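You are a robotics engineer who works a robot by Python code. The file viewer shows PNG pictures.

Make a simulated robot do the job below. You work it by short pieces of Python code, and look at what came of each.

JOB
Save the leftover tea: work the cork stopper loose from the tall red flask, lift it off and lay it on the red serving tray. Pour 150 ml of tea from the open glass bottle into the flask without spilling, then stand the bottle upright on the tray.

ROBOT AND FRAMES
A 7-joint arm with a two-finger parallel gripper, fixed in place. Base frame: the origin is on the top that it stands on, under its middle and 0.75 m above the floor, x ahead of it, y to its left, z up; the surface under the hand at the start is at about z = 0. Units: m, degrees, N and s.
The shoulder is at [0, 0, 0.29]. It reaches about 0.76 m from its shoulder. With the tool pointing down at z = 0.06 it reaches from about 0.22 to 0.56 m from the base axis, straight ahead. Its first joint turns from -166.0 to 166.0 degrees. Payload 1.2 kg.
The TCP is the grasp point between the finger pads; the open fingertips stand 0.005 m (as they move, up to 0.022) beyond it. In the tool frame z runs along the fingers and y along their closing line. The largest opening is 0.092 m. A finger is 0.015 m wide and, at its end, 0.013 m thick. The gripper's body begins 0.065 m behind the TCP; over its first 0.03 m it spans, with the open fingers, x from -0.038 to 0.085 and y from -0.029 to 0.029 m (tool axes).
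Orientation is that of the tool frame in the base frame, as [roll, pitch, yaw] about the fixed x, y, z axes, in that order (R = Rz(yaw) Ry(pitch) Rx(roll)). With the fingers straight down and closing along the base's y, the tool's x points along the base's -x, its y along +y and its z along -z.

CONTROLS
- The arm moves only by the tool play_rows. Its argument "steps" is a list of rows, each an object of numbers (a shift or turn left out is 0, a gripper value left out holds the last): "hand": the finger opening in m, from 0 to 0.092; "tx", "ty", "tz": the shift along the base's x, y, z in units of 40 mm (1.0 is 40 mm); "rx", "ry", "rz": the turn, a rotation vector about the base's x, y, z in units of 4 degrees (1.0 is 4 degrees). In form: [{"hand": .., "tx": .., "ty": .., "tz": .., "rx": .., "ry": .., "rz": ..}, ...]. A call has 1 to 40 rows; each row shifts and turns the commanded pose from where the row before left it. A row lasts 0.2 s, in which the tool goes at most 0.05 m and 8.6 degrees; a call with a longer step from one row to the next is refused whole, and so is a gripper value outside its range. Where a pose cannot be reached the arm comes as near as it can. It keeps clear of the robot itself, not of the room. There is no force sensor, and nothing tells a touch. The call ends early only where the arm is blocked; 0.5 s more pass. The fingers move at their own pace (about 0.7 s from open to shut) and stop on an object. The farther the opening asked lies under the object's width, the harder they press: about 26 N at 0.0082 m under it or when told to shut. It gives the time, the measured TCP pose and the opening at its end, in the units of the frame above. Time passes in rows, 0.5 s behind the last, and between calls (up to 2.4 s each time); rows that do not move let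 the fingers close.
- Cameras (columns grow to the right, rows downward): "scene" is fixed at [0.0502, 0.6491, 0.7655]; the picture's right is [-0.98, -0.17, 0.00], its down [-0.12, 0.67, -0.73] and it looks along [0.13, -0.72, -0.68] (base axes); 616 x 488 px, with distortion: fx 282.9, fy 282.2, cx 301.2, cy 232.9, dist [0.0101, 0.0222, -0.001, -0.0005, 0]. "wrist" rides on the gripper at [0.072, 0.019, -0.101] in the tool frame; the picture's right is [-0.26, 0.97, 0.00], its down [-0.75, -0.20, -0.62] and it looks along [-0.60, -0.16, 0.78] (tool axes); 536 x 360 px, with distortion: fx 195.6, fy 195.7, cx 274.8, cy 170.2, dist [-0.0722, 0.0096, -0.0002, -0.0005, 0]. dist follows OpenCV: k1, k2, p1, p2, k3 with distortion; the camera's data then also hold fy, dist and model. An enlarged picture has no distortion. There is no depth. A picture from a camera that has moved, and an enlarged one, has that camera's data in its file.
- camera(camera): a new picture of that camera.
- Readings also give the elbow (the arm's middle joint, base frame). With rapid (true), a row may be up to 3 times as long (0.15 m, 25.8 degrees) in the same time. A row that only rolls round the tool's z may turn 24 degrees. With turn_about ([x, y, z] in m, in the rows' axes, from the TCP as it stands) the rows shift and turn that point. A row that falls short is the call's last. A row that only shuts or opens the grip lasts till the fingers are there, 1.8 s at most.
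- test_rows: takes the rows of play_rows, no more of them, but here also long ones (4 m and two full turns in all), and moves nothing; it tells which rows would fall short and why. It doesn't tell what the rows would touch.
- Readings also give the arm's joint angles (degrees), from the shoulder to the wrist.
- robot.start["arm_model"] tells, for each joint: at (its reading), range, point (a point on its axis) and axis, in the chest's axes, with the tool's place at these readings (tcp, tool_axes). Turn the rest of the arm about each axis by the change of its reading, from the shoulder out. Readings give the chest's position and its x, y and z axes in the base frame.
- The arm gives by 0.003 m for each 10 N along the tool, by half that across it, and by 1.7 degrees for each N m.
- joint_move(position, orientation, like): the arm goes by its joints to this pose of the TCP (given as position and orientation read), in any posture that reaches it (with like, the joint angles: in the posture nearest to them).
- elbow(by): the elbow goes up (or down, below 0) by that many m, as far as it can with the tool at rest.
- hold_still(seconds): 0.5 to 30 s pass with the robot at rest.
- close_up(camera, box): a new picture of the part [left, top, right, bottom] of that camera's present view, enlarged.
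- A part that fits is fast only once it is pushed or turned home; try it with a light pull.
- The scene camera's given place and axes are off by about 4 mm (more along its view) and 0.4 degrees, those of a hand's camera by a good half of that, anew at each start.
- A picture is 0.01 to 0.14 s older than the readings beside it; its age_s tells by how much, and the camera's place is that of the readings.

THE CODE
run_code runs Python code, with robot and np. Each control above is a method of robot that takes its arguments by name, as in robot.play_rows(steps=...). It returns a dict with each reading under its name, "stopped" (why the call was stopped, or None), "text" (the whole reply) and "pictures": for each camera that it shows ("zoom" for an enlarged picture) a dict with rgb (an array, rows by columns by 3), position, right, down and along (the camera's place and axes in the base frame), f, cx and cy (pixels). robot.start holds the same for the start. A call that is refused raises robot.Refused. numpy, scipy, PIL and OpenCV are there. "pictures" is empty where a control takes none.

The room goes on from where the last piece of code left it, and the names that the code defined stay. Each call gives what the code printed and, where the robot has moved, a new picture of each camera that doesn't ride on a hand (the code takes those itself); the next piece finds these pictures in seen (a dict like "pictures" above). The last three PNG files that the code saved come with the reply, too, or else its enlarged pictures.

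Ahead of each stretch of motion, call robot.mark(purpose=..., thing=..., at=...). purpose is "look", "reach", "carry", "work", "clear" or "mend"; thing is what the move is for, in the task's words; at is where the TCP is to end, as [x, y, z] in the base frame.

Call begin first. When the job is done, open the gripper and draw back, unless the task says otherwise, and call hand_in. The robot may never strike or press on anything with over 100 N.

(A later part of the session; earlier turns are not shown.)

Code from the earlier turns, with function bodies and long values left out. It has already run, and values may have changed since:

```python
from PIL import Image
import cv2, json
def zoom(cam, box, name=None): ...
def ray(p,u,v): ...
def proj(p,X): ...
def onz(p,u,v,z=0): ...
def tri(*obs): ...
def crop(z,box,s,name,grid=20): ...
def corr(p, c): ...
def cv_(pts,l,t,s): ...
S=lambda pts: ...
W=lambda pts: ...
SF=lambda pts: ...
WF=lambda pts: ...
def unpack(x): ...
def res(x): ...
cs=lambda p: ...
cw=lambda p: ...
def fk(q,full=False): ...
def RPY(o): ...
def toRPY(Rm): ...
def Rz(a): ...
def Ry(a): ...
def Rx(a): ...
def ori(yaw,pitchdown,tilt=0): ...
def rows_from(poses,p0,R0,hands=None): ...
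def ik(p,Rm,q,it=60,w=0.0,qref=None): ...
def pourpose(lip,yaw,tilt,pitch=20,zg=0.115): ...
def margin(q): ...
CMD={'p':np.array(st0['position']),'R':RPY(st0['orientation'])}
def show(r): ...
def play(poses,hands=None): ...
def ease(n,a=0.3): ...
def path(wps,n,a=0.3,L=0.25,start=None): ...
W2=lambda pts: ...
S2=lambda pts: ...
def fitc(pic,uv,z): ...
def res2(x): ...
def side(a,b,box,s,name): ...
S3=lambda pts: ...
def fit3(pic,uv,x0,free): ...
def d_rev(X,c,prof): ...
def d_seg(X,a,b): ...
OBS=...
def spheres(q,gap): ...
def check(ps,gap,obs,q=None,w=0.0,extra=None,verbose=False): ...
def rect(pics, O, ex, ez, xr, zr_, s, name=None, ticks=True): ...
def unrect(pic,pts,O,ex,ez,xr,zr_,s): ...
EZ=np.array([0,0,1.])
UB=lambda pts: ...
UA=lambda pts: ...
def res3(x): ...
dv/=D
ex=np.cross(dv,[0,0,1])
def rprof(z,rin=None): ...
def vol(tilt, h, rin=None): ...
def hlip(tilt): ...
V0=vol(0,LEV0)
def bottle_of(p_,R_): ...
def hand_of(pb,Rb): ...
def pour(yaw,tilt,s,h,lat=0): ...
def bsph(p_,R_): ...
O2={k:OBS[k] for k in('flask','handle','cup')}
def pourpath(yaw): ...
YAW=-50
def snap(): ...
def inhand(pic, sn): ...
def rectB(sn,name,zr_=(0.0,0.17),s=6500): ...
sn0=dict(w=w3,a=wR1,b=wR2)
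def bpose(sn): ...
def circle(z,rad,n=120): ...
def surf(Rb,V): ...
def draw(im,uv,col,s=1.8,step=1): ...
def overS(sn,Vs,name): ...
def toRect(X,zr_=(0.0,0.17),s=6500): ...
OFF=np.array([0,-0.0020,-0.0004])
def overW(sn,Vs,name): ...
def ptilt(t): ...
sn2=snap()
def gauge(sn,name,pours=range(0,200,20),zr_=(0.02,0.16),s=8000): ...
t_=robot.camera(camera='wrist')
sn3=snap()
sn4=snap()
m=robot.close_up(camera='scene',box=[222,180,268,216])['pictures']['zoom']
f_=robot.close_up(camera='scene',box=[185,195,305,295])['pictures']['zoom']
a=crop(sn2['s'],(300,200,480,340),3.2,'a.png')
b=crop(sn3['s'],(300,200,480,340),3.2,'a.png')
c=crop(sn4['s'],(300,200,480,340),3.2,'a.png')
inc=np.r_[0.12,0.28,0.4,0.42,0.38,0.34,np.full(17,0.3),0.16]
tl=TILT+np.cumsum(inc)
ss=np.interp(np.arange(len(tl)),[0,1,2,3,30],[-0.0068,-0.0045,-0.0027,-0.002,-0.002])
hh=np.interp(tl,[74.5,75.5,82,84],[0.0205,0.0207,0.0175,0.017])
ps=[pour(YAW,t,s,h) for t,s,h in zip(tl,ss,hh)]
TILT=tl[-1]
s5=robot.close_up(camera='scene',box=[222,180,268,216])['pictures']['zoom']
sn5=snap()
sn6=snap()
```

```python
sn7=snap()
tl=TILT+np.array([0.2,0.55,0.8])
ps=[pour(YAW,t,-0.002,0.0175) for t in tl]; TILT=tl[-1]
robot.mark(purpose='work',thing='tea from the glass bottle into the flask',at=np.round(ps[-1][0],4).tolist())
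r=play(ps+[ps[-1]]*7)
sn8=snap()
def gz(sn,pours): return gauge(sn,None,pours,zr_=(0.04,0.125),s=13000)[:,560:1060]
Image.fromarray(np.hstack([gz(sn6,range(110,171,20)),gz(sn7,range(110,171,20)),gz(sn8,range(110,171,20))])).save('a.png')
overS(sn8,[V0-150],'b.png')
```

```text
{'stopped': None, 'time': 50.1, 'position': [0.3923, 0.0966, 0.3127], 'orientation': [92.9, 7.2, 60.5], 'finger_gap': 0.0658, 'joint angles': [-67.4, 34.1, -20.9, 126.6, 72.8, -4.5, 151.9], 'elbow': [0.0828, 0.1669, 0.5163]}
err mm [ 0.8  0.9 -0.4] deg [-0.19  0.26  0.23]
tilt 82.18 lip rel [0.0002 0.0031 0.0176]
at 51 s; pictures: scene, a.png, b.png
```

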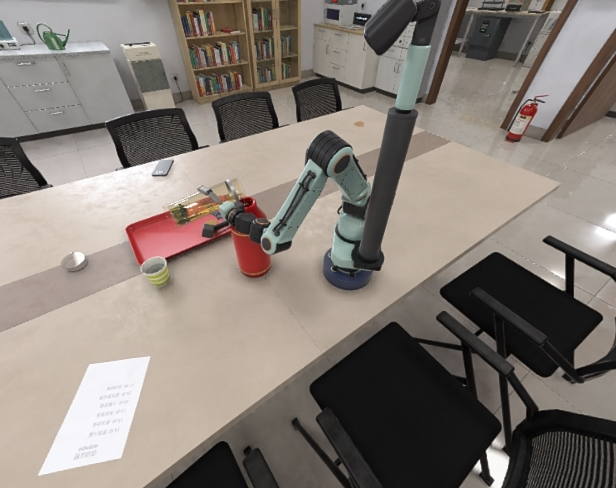

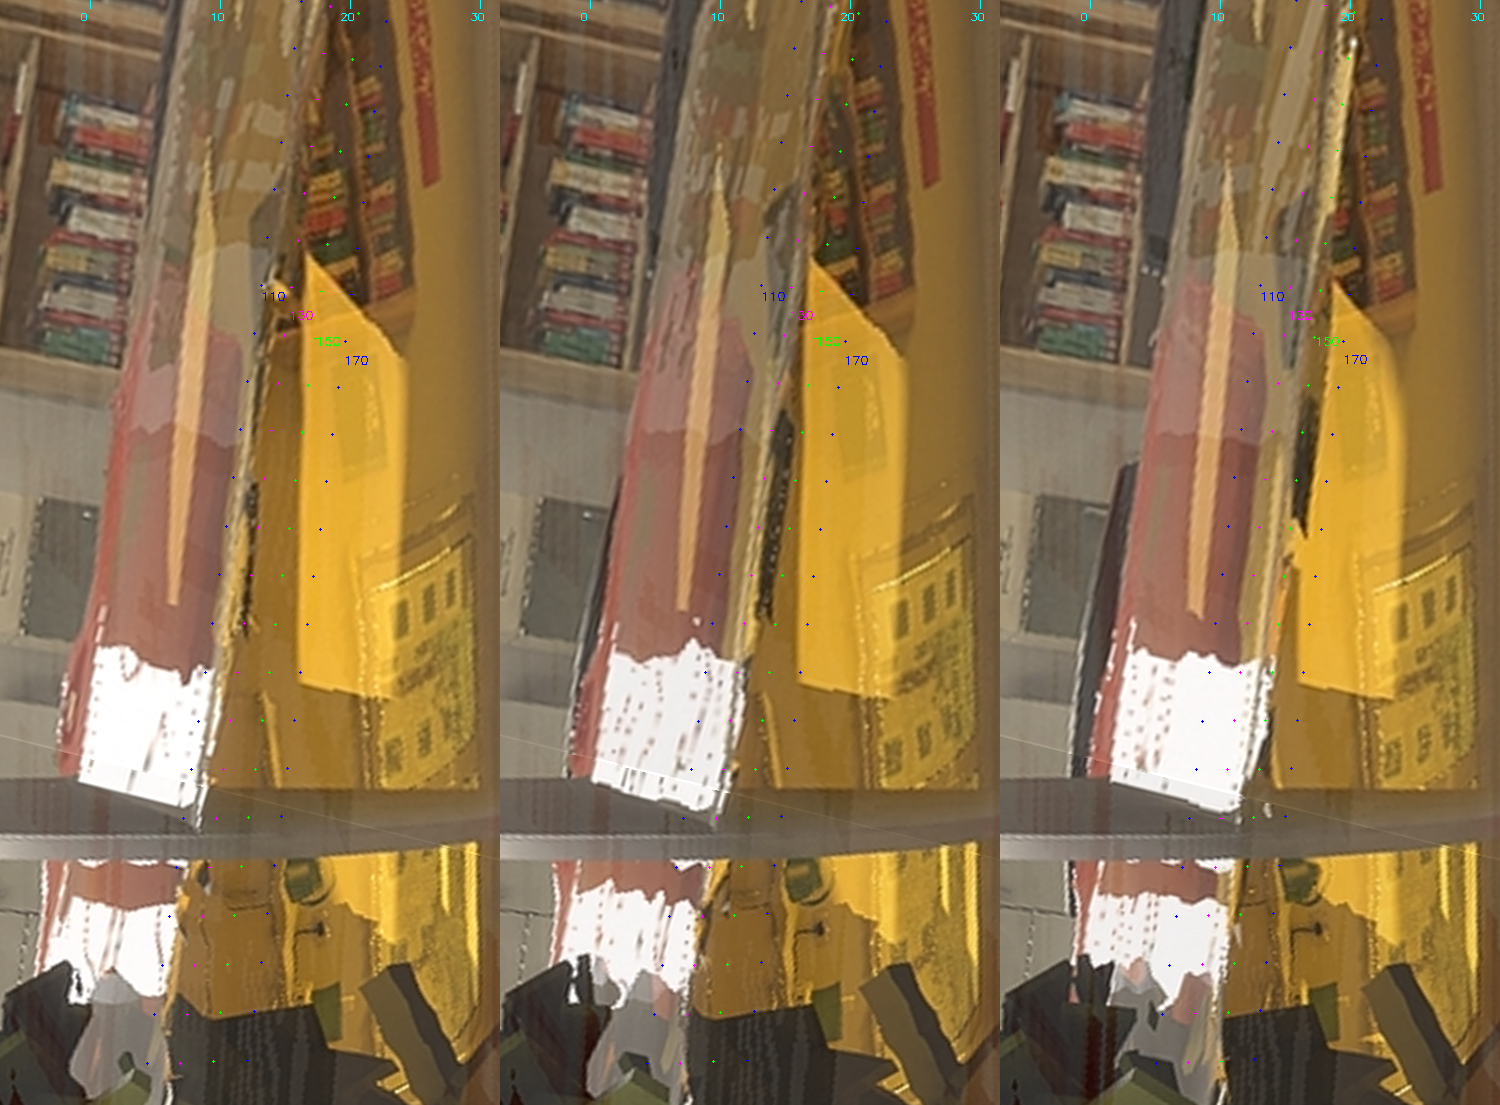

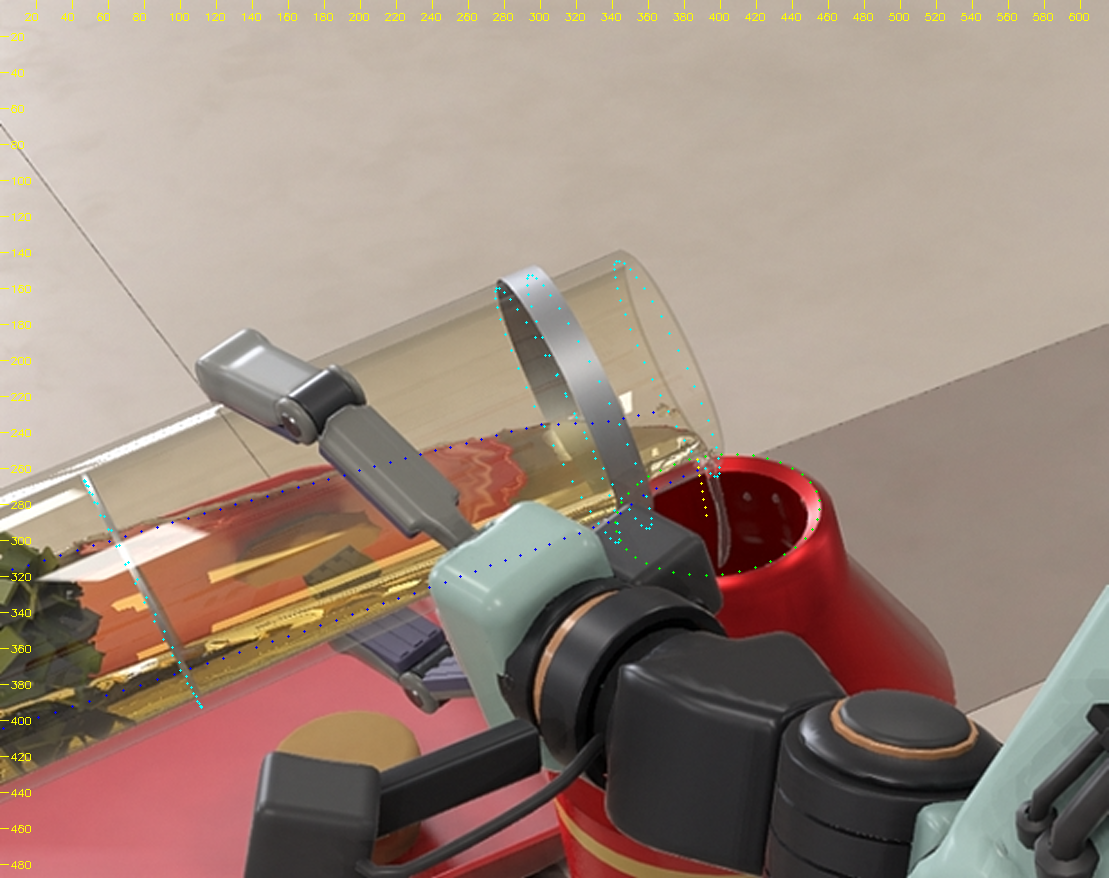

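```python
wp_=[pour(YAW,72,-0.002,0.024),pour(YAW,60,-0.004,0.036),pour(YAW,45,-0.018,0.052),pour(YAW,30,-0.045,0.07)]
ps=path(wp_,12,a=0.25)
check(ps,0.066,O2,extra=bsph)
robot.mark(purpose='work',thing='tea from the glass bottle into the flask',at=np.round(ps[-1][0],4).tolist())
r=play(ps)
```

```text
{'flask': (0.007, 0, 'bottle'), 'handle': (0.076, 7, 'finger'), 'cup': (0.154, 10, 'bottle')} end q [-65.  36. -21. 112.  63.  14.  91.] max step 0.005 5.9
{'stopped': None, 'time': 53.5, 'position': [0.4063, 0.1086, 0.2837], 'orientation': [121.2, 54.3, 76.2], 'finger_gap': 0.0658, 'joint angles': [-65.9, 35.8, -22.9, 111.8, 62.4, 14.3, 90.4], 'elbow': [0.0876, 0.1726, 0.5069]}
err mm [ 0.1  0.5 -0.4] deg [ 0.05  0.2  -0.17]
at 54 s; pictures: scene
```

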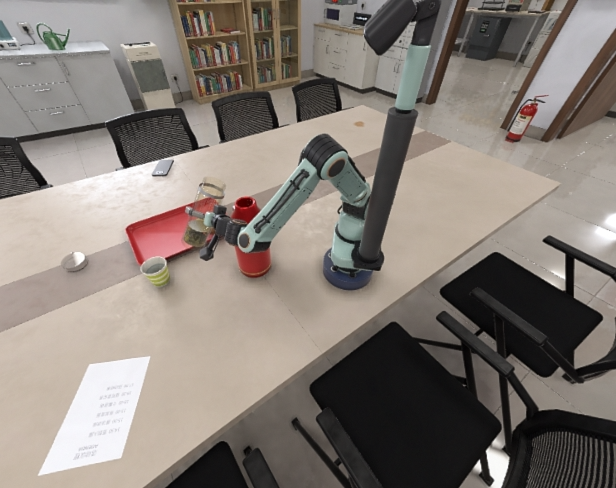

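```python
sn9=snap()
gauge(sn9,'a.png',range(130,171,10),zr_=(0.04,0.105),s=13000)
overS(sn9,[V0-150],'b.png')
```

```text
tilt 29.88 lip rel [-0.0004  0.0456  0.0698]
at 55 s; pictures: a.png, b.png
```

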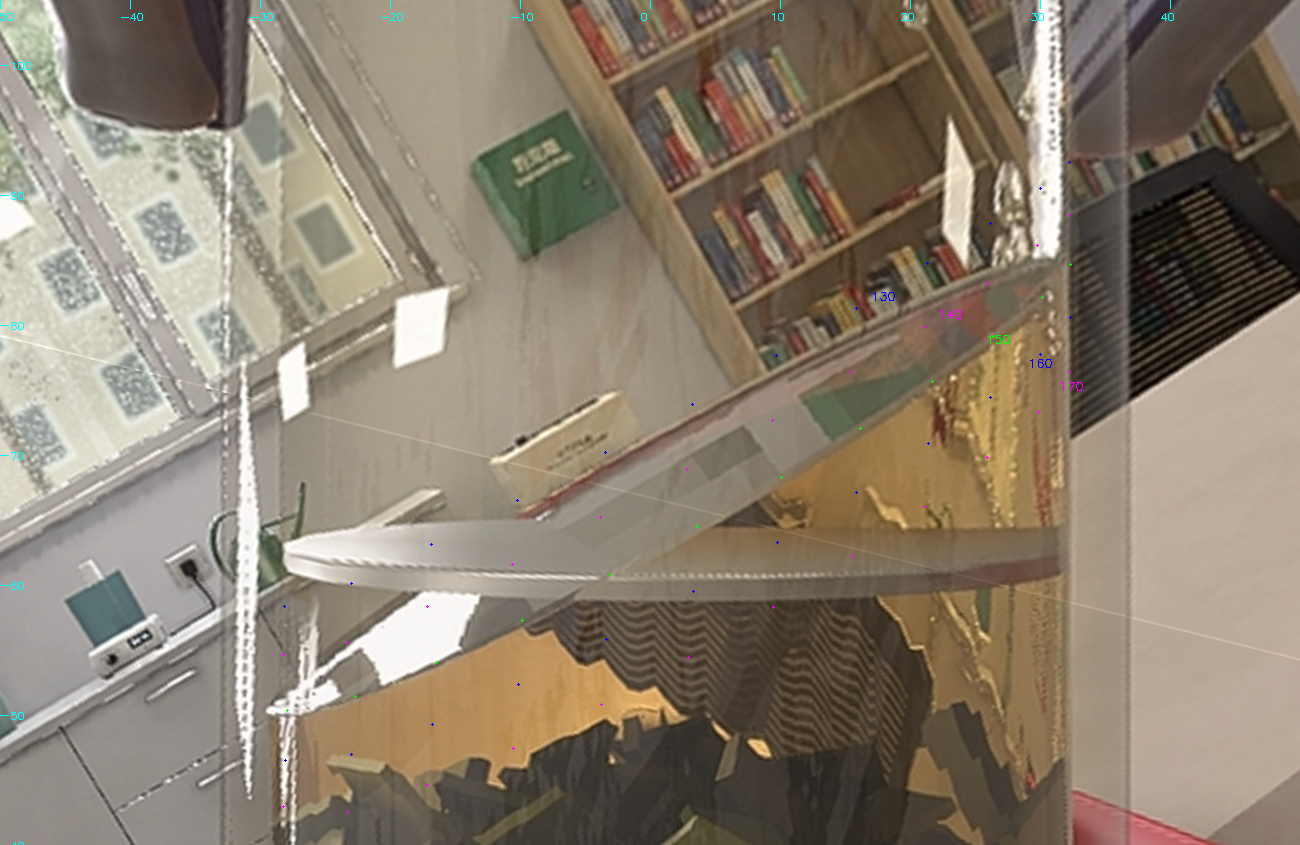

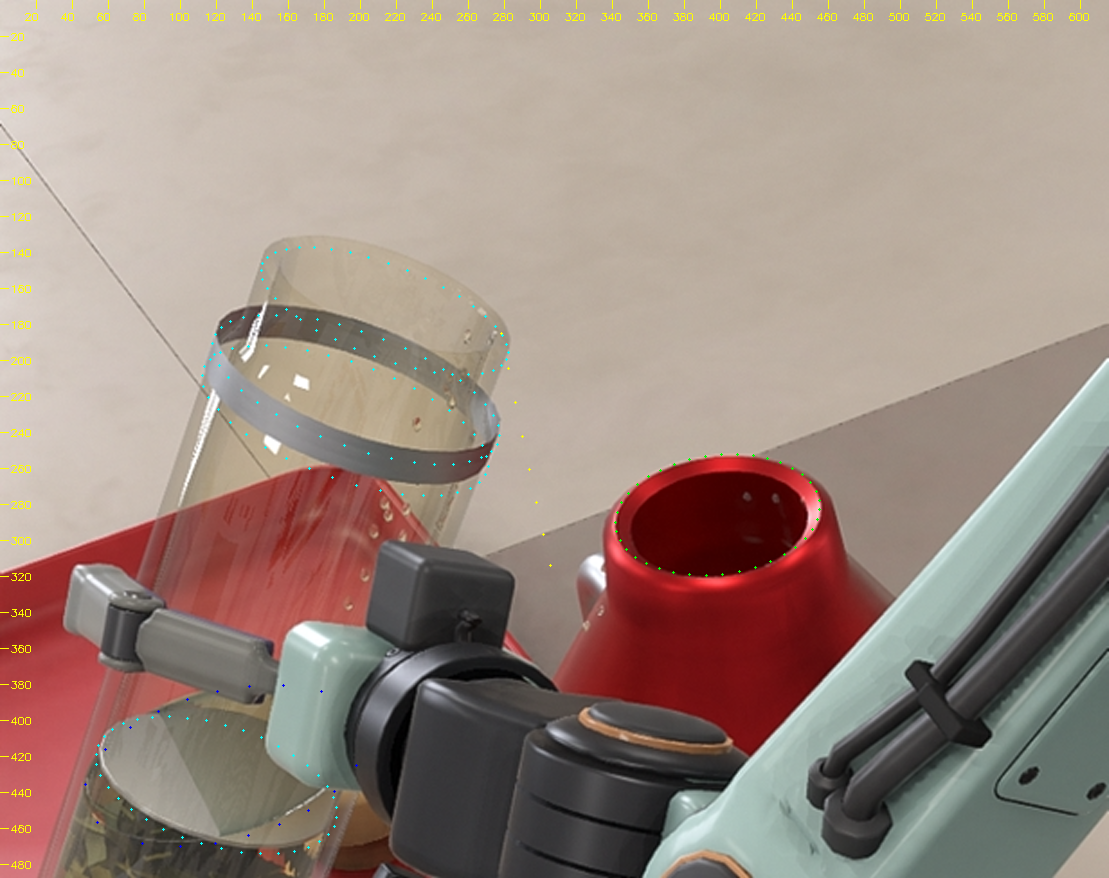

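```python
TB=np.array([0.63,-0.17]); YT=12
def up(x,y,z,yaw,t=0): return hand_of(np.array([x,y,z]),Rz(yaw)@Rx(t))
wp_=[up(0.475,0.135,0.215,-36,10),up(0.545,0.06,0.235,-18),up(0.60,-0.06,0.22,-2),up(0.627,-0.155,0.13,10),up(*TB,0.03,YT)]
ps=path(wp_,24,a=0.25)
O3={k:OBS[k] for k in('flask','handle','cup','cork','table')}
fin=[up(*TB,0.004,YT)]
for w in(0,0.1): check(ps+fin,0.066,O3,extra=bsph,w=w)
check(ps[4:]+fin,0.066,O3,extra=bsph,verbose=True)
print(robot.test_rows(steps=rows_from(ps+fin,CMD['p'],CMD['R']))['text'])
```

```text
{'flask': (0.032, 0, 'finger'), 'handle': (0.081, 24, 'fore'), 'cup': (0.153, 6, 'bottle'), 'cork': (0.033, 24, 'cam'), 'table': (0.004, 24, 'bottle')} end q [ 15.  78. -32.  56. -46. -30.  -3.] max step 0.038 6.3
{'flask': (0.032, 0, 'finger'), 'handle': (0.084, 13, 'cam'), 'cup': (0.153, 6, 'bottle'), 'cork': (0.033, 24, 'cam'), 'table': (0.004, 24, 'bottle')} end q [ 33.  76.  11.  59. -35.  -9. -36.] max step 0.038 6.3
0 [0.439 0.119 0.307] [-64  35 -26 105  57  14  68] 0.0
1 [0.456 0.119 0.317] [-62  34 -27 102  54  13  60] 0.0
2 [0.476 0.117 0.324] [-60  34 -28 101  49  10  53] 0.0
3 [0.499 0.105 0.332] [-56  33 -30 100  43   6  46] 0.0
4 [0.522 0.086 0.339] [-52  32 -31  99  35   1  38] 0.0
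5 [0.542 0.064 0.342] [-46  31 -33  99  26  -3  32] 0.0
6 [0.559 0.041 0.341] [-40  31 -34  99  17  -7  27] 0.0
7 [0.574 0.011 0.339] [-33  31 -35  98   6 -11  22] 0.0
8 [ 0.587 -0.021  0.334] [-26  33 -36  96  -6 -14  17] 0.0
9 [ 0.598 -0.052  0.329] [-18  36 -37  92 -17 -16  12] 0.0
10 [ 0.607 -0.08   0.319] [-11  40 -38  88 -27 -17   8] 0.0
11 [ 0.616 -0.109  0.299] [ -3  46 -37  82 -36 -19   5] 0.0
12 [ 0.623 -0.135  0.272] [  3  52 -37  75 -43 -21   2] 0.0
13 [ 0.628 -0.153  0.243] [  8  58 -36  69 -47 -22   1] 0.0
14 [ 0.629 -0.161  0.214] [ 11  63 -35  66 -48 -24  -1] 0.0
15 [ 0.63  -0.166  0.184] [ 12  68 -34  63 -49 -26  -2] 0.0
16 [ 0.631 -0.169  0.16 ] [ 13  71 -34  60 -49 -28  -3] 0.0
17 [ 0.631 -0.17   0.144] [ 14  73 -33  59 -48 -29  -3] 0.0
18 [ 0.631 -0.17   0.138] [ 14  74 -33  58 -48 -29  -3] 0.0
19 [ 0.631 -0.17   0.137] [ 14  75 -33  58 -48 -29  -3] 0.0
20 [ 0.631 -0.17   0.111] [ 15  78 -32  56 -46 -30  -4] 0.0
{'flask': (0.055, 20, 'elbow'), 'handle': (0.081, 20, 'fore'), 'cup': (0.153, 2, 'bottle'), 'cork': (0.033, 20, 'cam'), 'table': (0.004, 20, 'bottle')} end q [ 15.  78. -32.  56. -46. -30.  -4.] max step 0.038 6.3
every row is in reach
at 55 s; pictures: scene
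```

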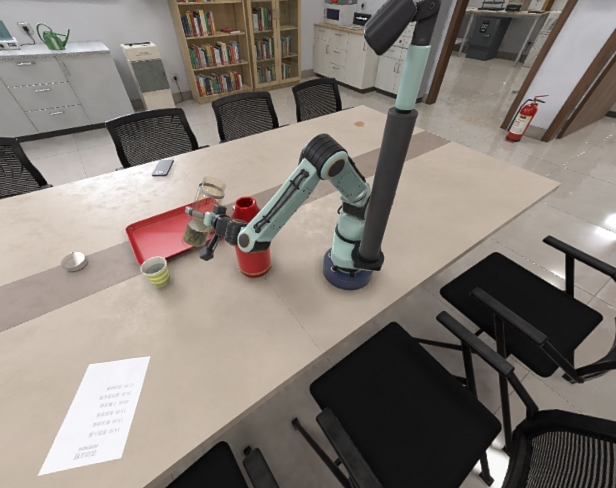

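```python
robot.mark(purpose='carry',thing='glass bottle',at=np.round(fin[0][0],4).tolist())
r=play(ps)
sn10=snap()
sH=zoom('scene',[150,150,280,250]); im=crop(sH,(0,0,616,488),1.8,'b.png')
pb,Rb=bpose(sn10); print(pb,np.degrees(np.arccos(Rb[2,2])))
draw(im,proj(cs(sH),pb+circle(0.002,0.0335,40)@Rb.T),(0,255,255)); draw(im,proj(cs(sH),pb+circle(0.1775,0.0337,40)@Rb.T),(0,255,255)); draw(im,proj(cs(sH),circle(0.004,0.0335,40)+[pb[0],pb[1],0]),(255,255,0))
Image.fromarray(im).save('b.png')
Image.fromarray(np.hstack([rectB(sn0,None),overW(sn10,[V0-150,V0-160,V0-140],None)])).save('a.png')
```

```text
{'stopped': None, 'time': 60.6, 'position': [0.633, -0.1696, 0.1363], 'orientation': [-179.6, 69.7, -167.8], 'finger_gap': 0.0658, 'joint angles': [14.8, 74.1, -31.1, 58.5, -47.5, -28.0, -4.8], 'elbow': [0.2713, -0.0875, 0.3448]}
err mm [ 1.9  0.2 -0.6] deg [-0.24  0.15  0.04]
None (488, 616, 3) {'position': [0.0502, 0.6491, 0.7655], 'right': [-0.985, -0.1724, 0.0], 'down': [-0.1172, 0.6701, -0.733], 'along': [0.1263, -0.722, -0.6802], 'f': 1348.6, 'cx': 717.0, 'cy': 400.6, 'age_s': 0.075}
[ 0.63163892 -0.17028466  0.0294052 ] 0.2879613684344741
at 61 s; pictures: scene, b.png, a.png
```

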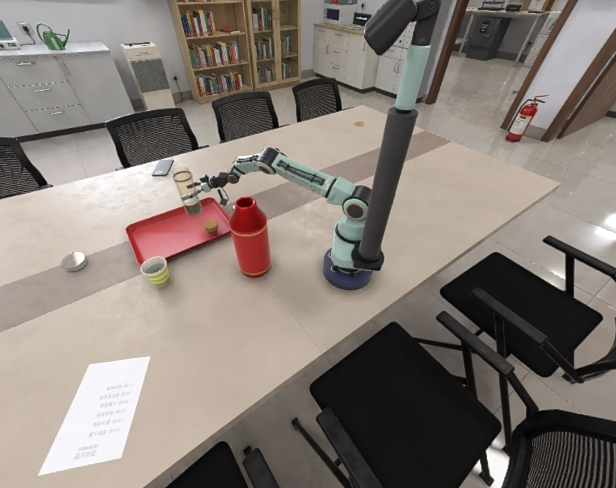

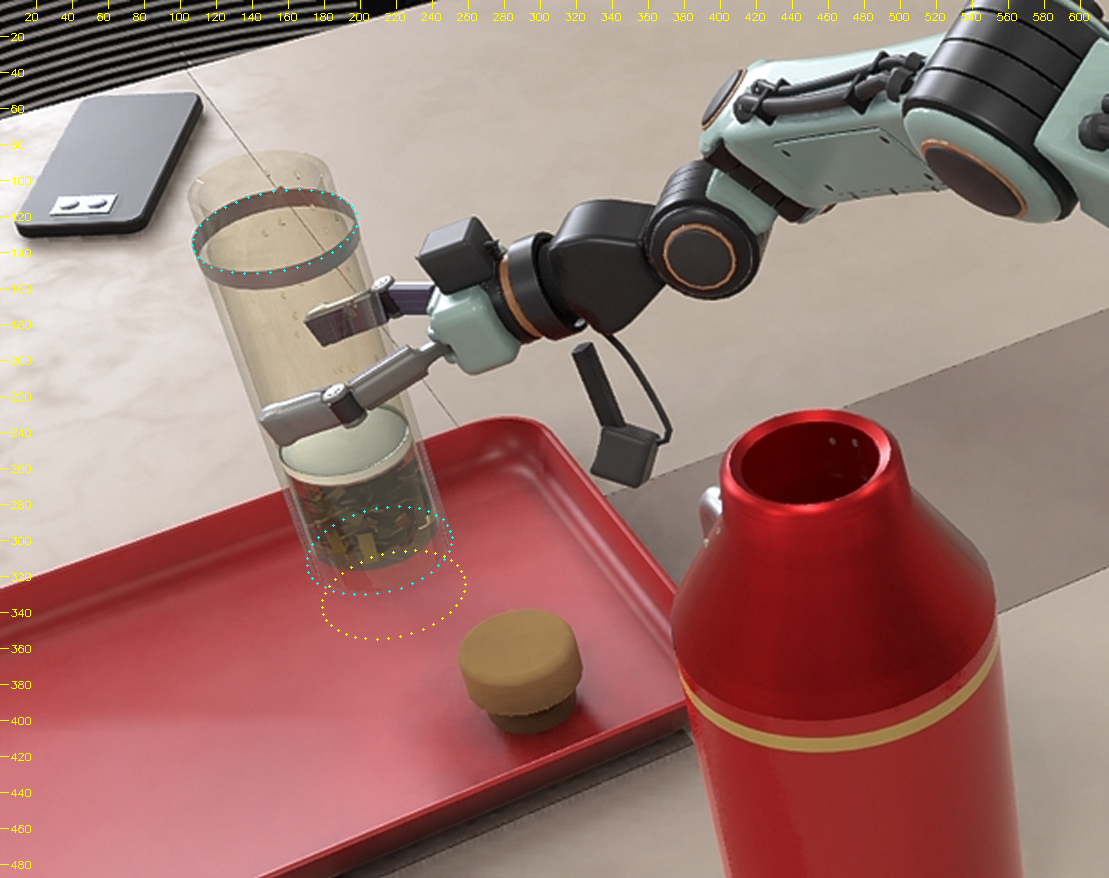

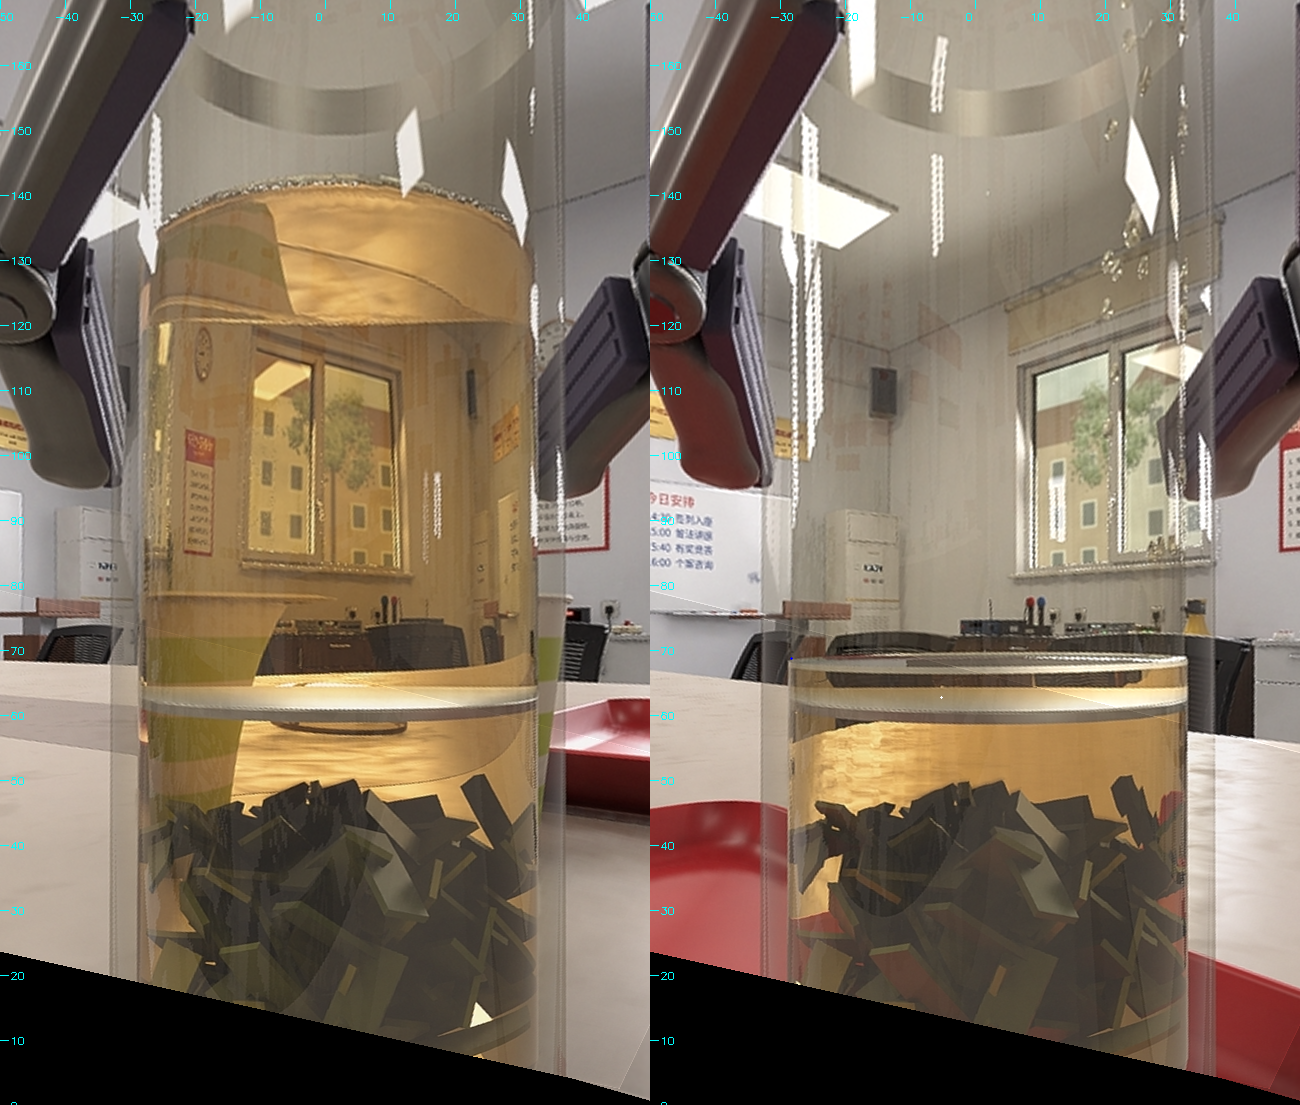

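```python
fin=[up(*TB,0.0025,YT)]
robot.mark(purpose='carry',thing='glass bottle',at=np.round(fin[0][0],4).tolist())
r=play(path(fin,5,a=0.45))
print(bottle_of(np.array(r['position']),RPY(r['orientation']))[0])
sI=zoom('scene',[150,150,280,250]); crop(sI,(0,0,616,488),1.8,'b.png')
# plan the way back
pe,Re=CMD['p'].copy(),CMD['R'].copy(); back=-(Rz(YT)@[1,0,0])
psb=path([(pe+0.05*back+[0,0,0.022],Re),(pe+0.085*back+[0,0,0.07],Re),(pe+0.11*back+[0,0,0.15],Re)],9,a=0.35)
OBS['bottle']=lambda X:d_rev(X,TB+[0.001,0],[(0.034,0),(0.034,0.203),(0,0.203)])
check(psb,0.092,OBS); print(robot.test_rows(steps=rows_from(psb,CMD['p'],CMD['R']))['text'])
```

```text
{'stopped': None, 'time': 62.0, 'position': [0.6333, -0.1703, 0.1109], 'orientation': [-179.6, 69.8, -167.8], 'finger_gap': 0.0658, 'joint angles': [15.6, 78.0, -30.0, 55.6, -46.0, -29.1, -5.0], 'elbow': [0.2723, -0.0945, 0.3252]}
err mm [ 2.2 -0.5  1.5] deg [-0.22  0.06  0.04]
[ 0.63212127 -0.17094523  0.00400279]
None (488, 616, 3) {'position': [0.0502, 0.6491, 0.7655], 'right': [-0.985, -0.1724, 0.0], 'down': [-0.1172, 0.6701, -0.733], 'along': [0.1263, -0.722, -0.6802], 'f': 1348.6, 'cx': 717.0, 'cy': 400.6, 'age_s': 0.098}
{'flask': (0.059, 0, 'elbow'), 'handle': (0.084, 0, 'fore'), 'bottle': (0.009, 0, 'finger'), 'cup': (0.22, 0, 'finger'), 'cork': (0.034, 0, 'cam'), 'table': (0.045, 0, 'cam')} end q [ 13.  49. -45.  91. -70. -26. -21.] max step 0.035 0.0
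every row is in reach
at 62 s; pictures: scene, b.png
```

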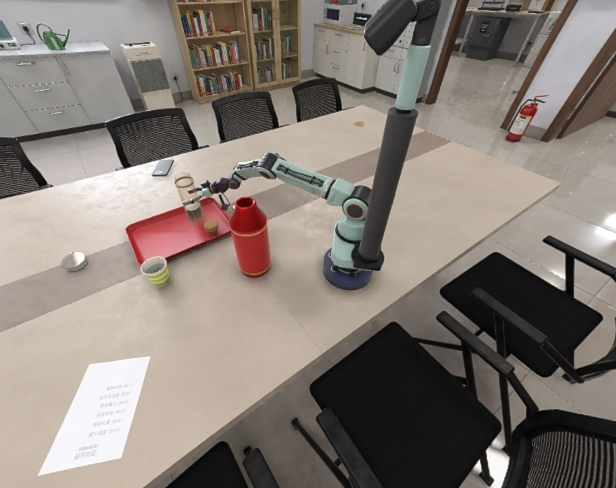

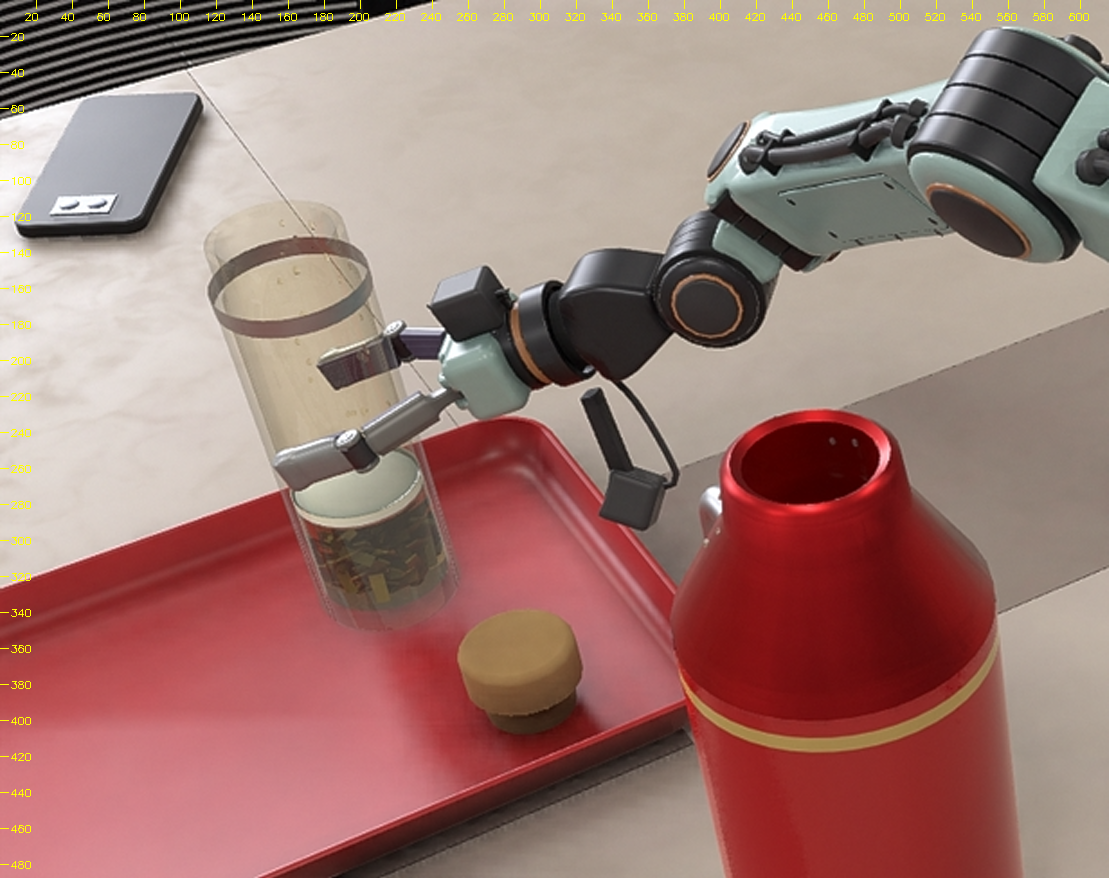

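```python
robot.mark(purpose='clear',thing='glass bottle',at=np.round(psb[-1][0],4).tolist())
r=play([(pe,Re)]+psb,[0.092]+[None]*len(psb))
sJ=zoom('scene',[110,150,310,330]); crop(sJ,(0,0,616,488),1.8,'a.png')
sK=zoom('scene',[195,190,305,300]); crop(sK,(0,0,616,488),1.8,'b.png')
w9=robot.camera(camera='wrist')['pictures']['wrist']
Image.fromarray(w9['rgb']).rotate(180).resize((1072,720),Image.LANCZOS).save('c.png')
```

```text
{'stopped': None, 'time': 64.9, 'position': [0.5239, -0.1917, 0.2606], 'orientation': [-179.6, 69.8, -167.8], 'finger_gap': 0.0918, 'joint angles': [11.5, 49.5, -46.4, 91.2, -71.2, -26.0, -20.8], 'elbow': [0.2229, -0.0692, 0.4641]}
err mm [0.4 0.9 1.2] deg [-0.22  0.06  0.04]
None (488, 616, 3) {'position': [0.0502, 0.6491, 0.7655], 'right': [-0.985, -0.1724, 0.0], 'down': [-0.1172, 0.6701, -0.733], 'along': [0.1263, -0.722, -0.6802], 'f': 765.2, 'cx': 552.1, 'cy': 224.2, 'age_s': 0.079}
None (488, 616, 3) {'position': [0.0502, 0.6491, 0.7655], 'right': [-0.985, -0.1724, 0.0], 'down': [-0.1172, 0.6701, -0.733], 'along': [0.1263, -0.722, -0.6802], 'f': 1251.2, 'cx': 533.8, 'cy': 189.9, 'age_s': 0.079}
at 65 s; pictures: scene, a.png, b.png, c.png
```

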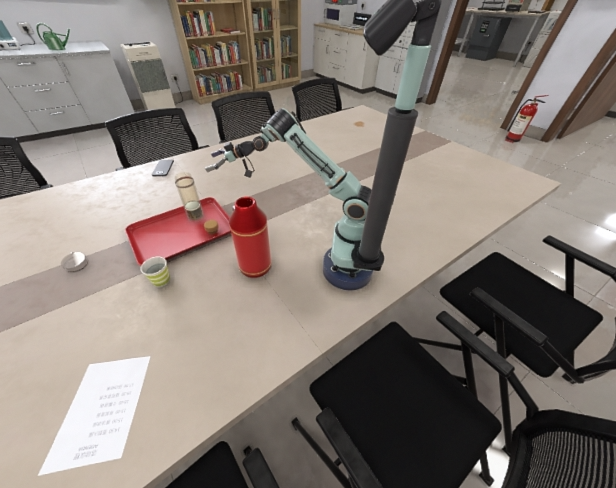

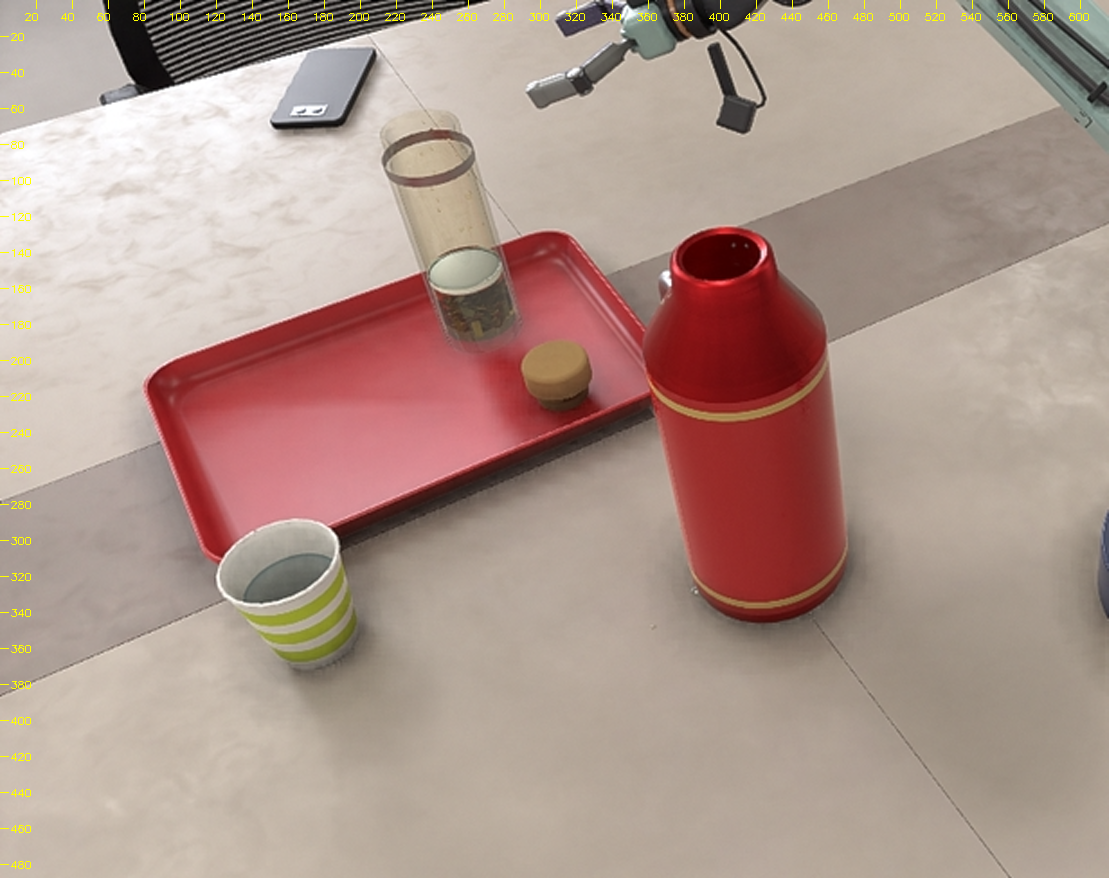

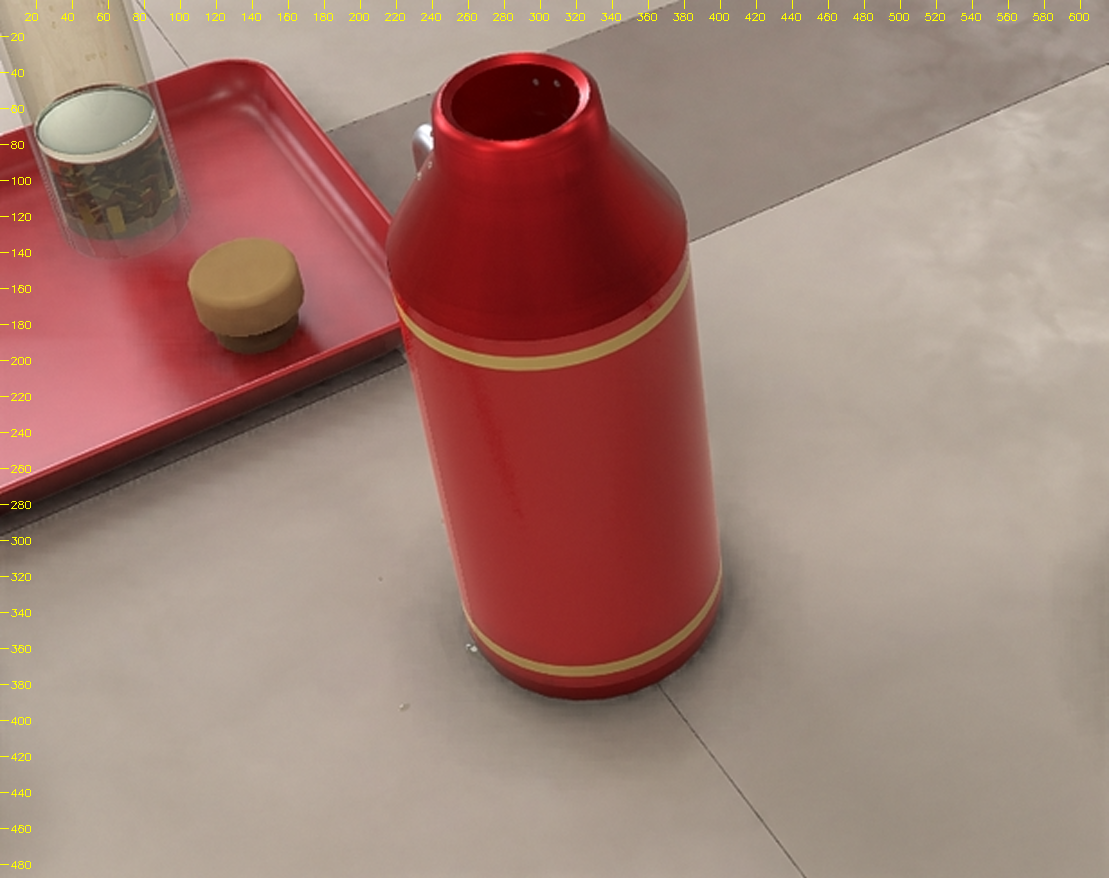

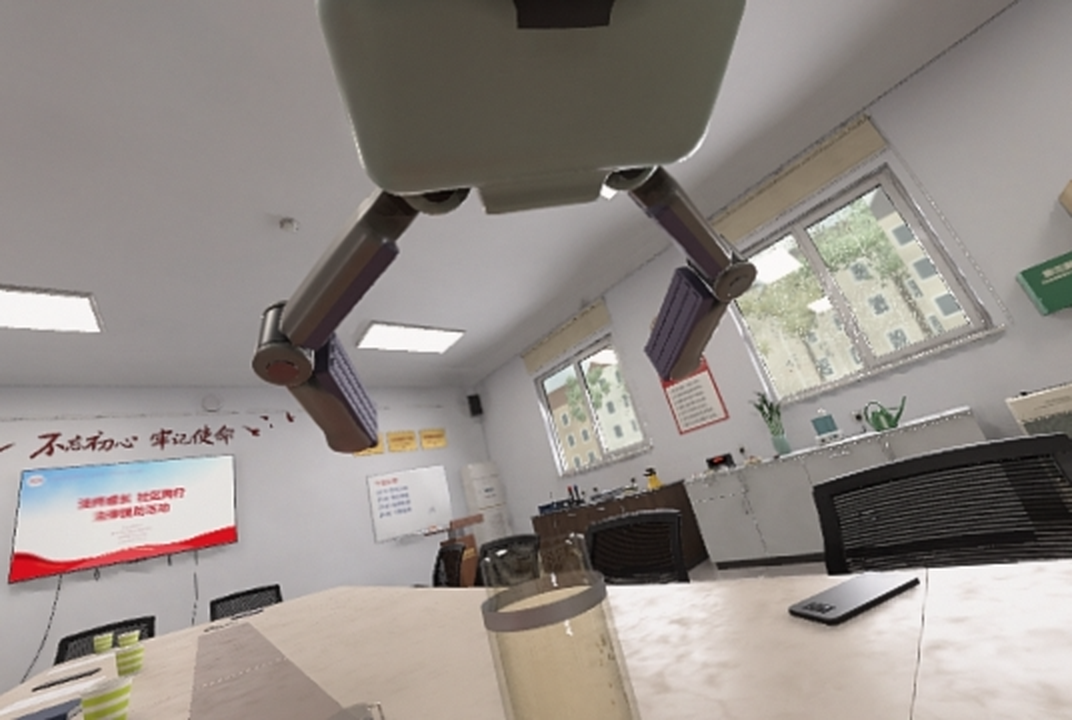

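Request:
hand_in()

```text
Handed in.
```

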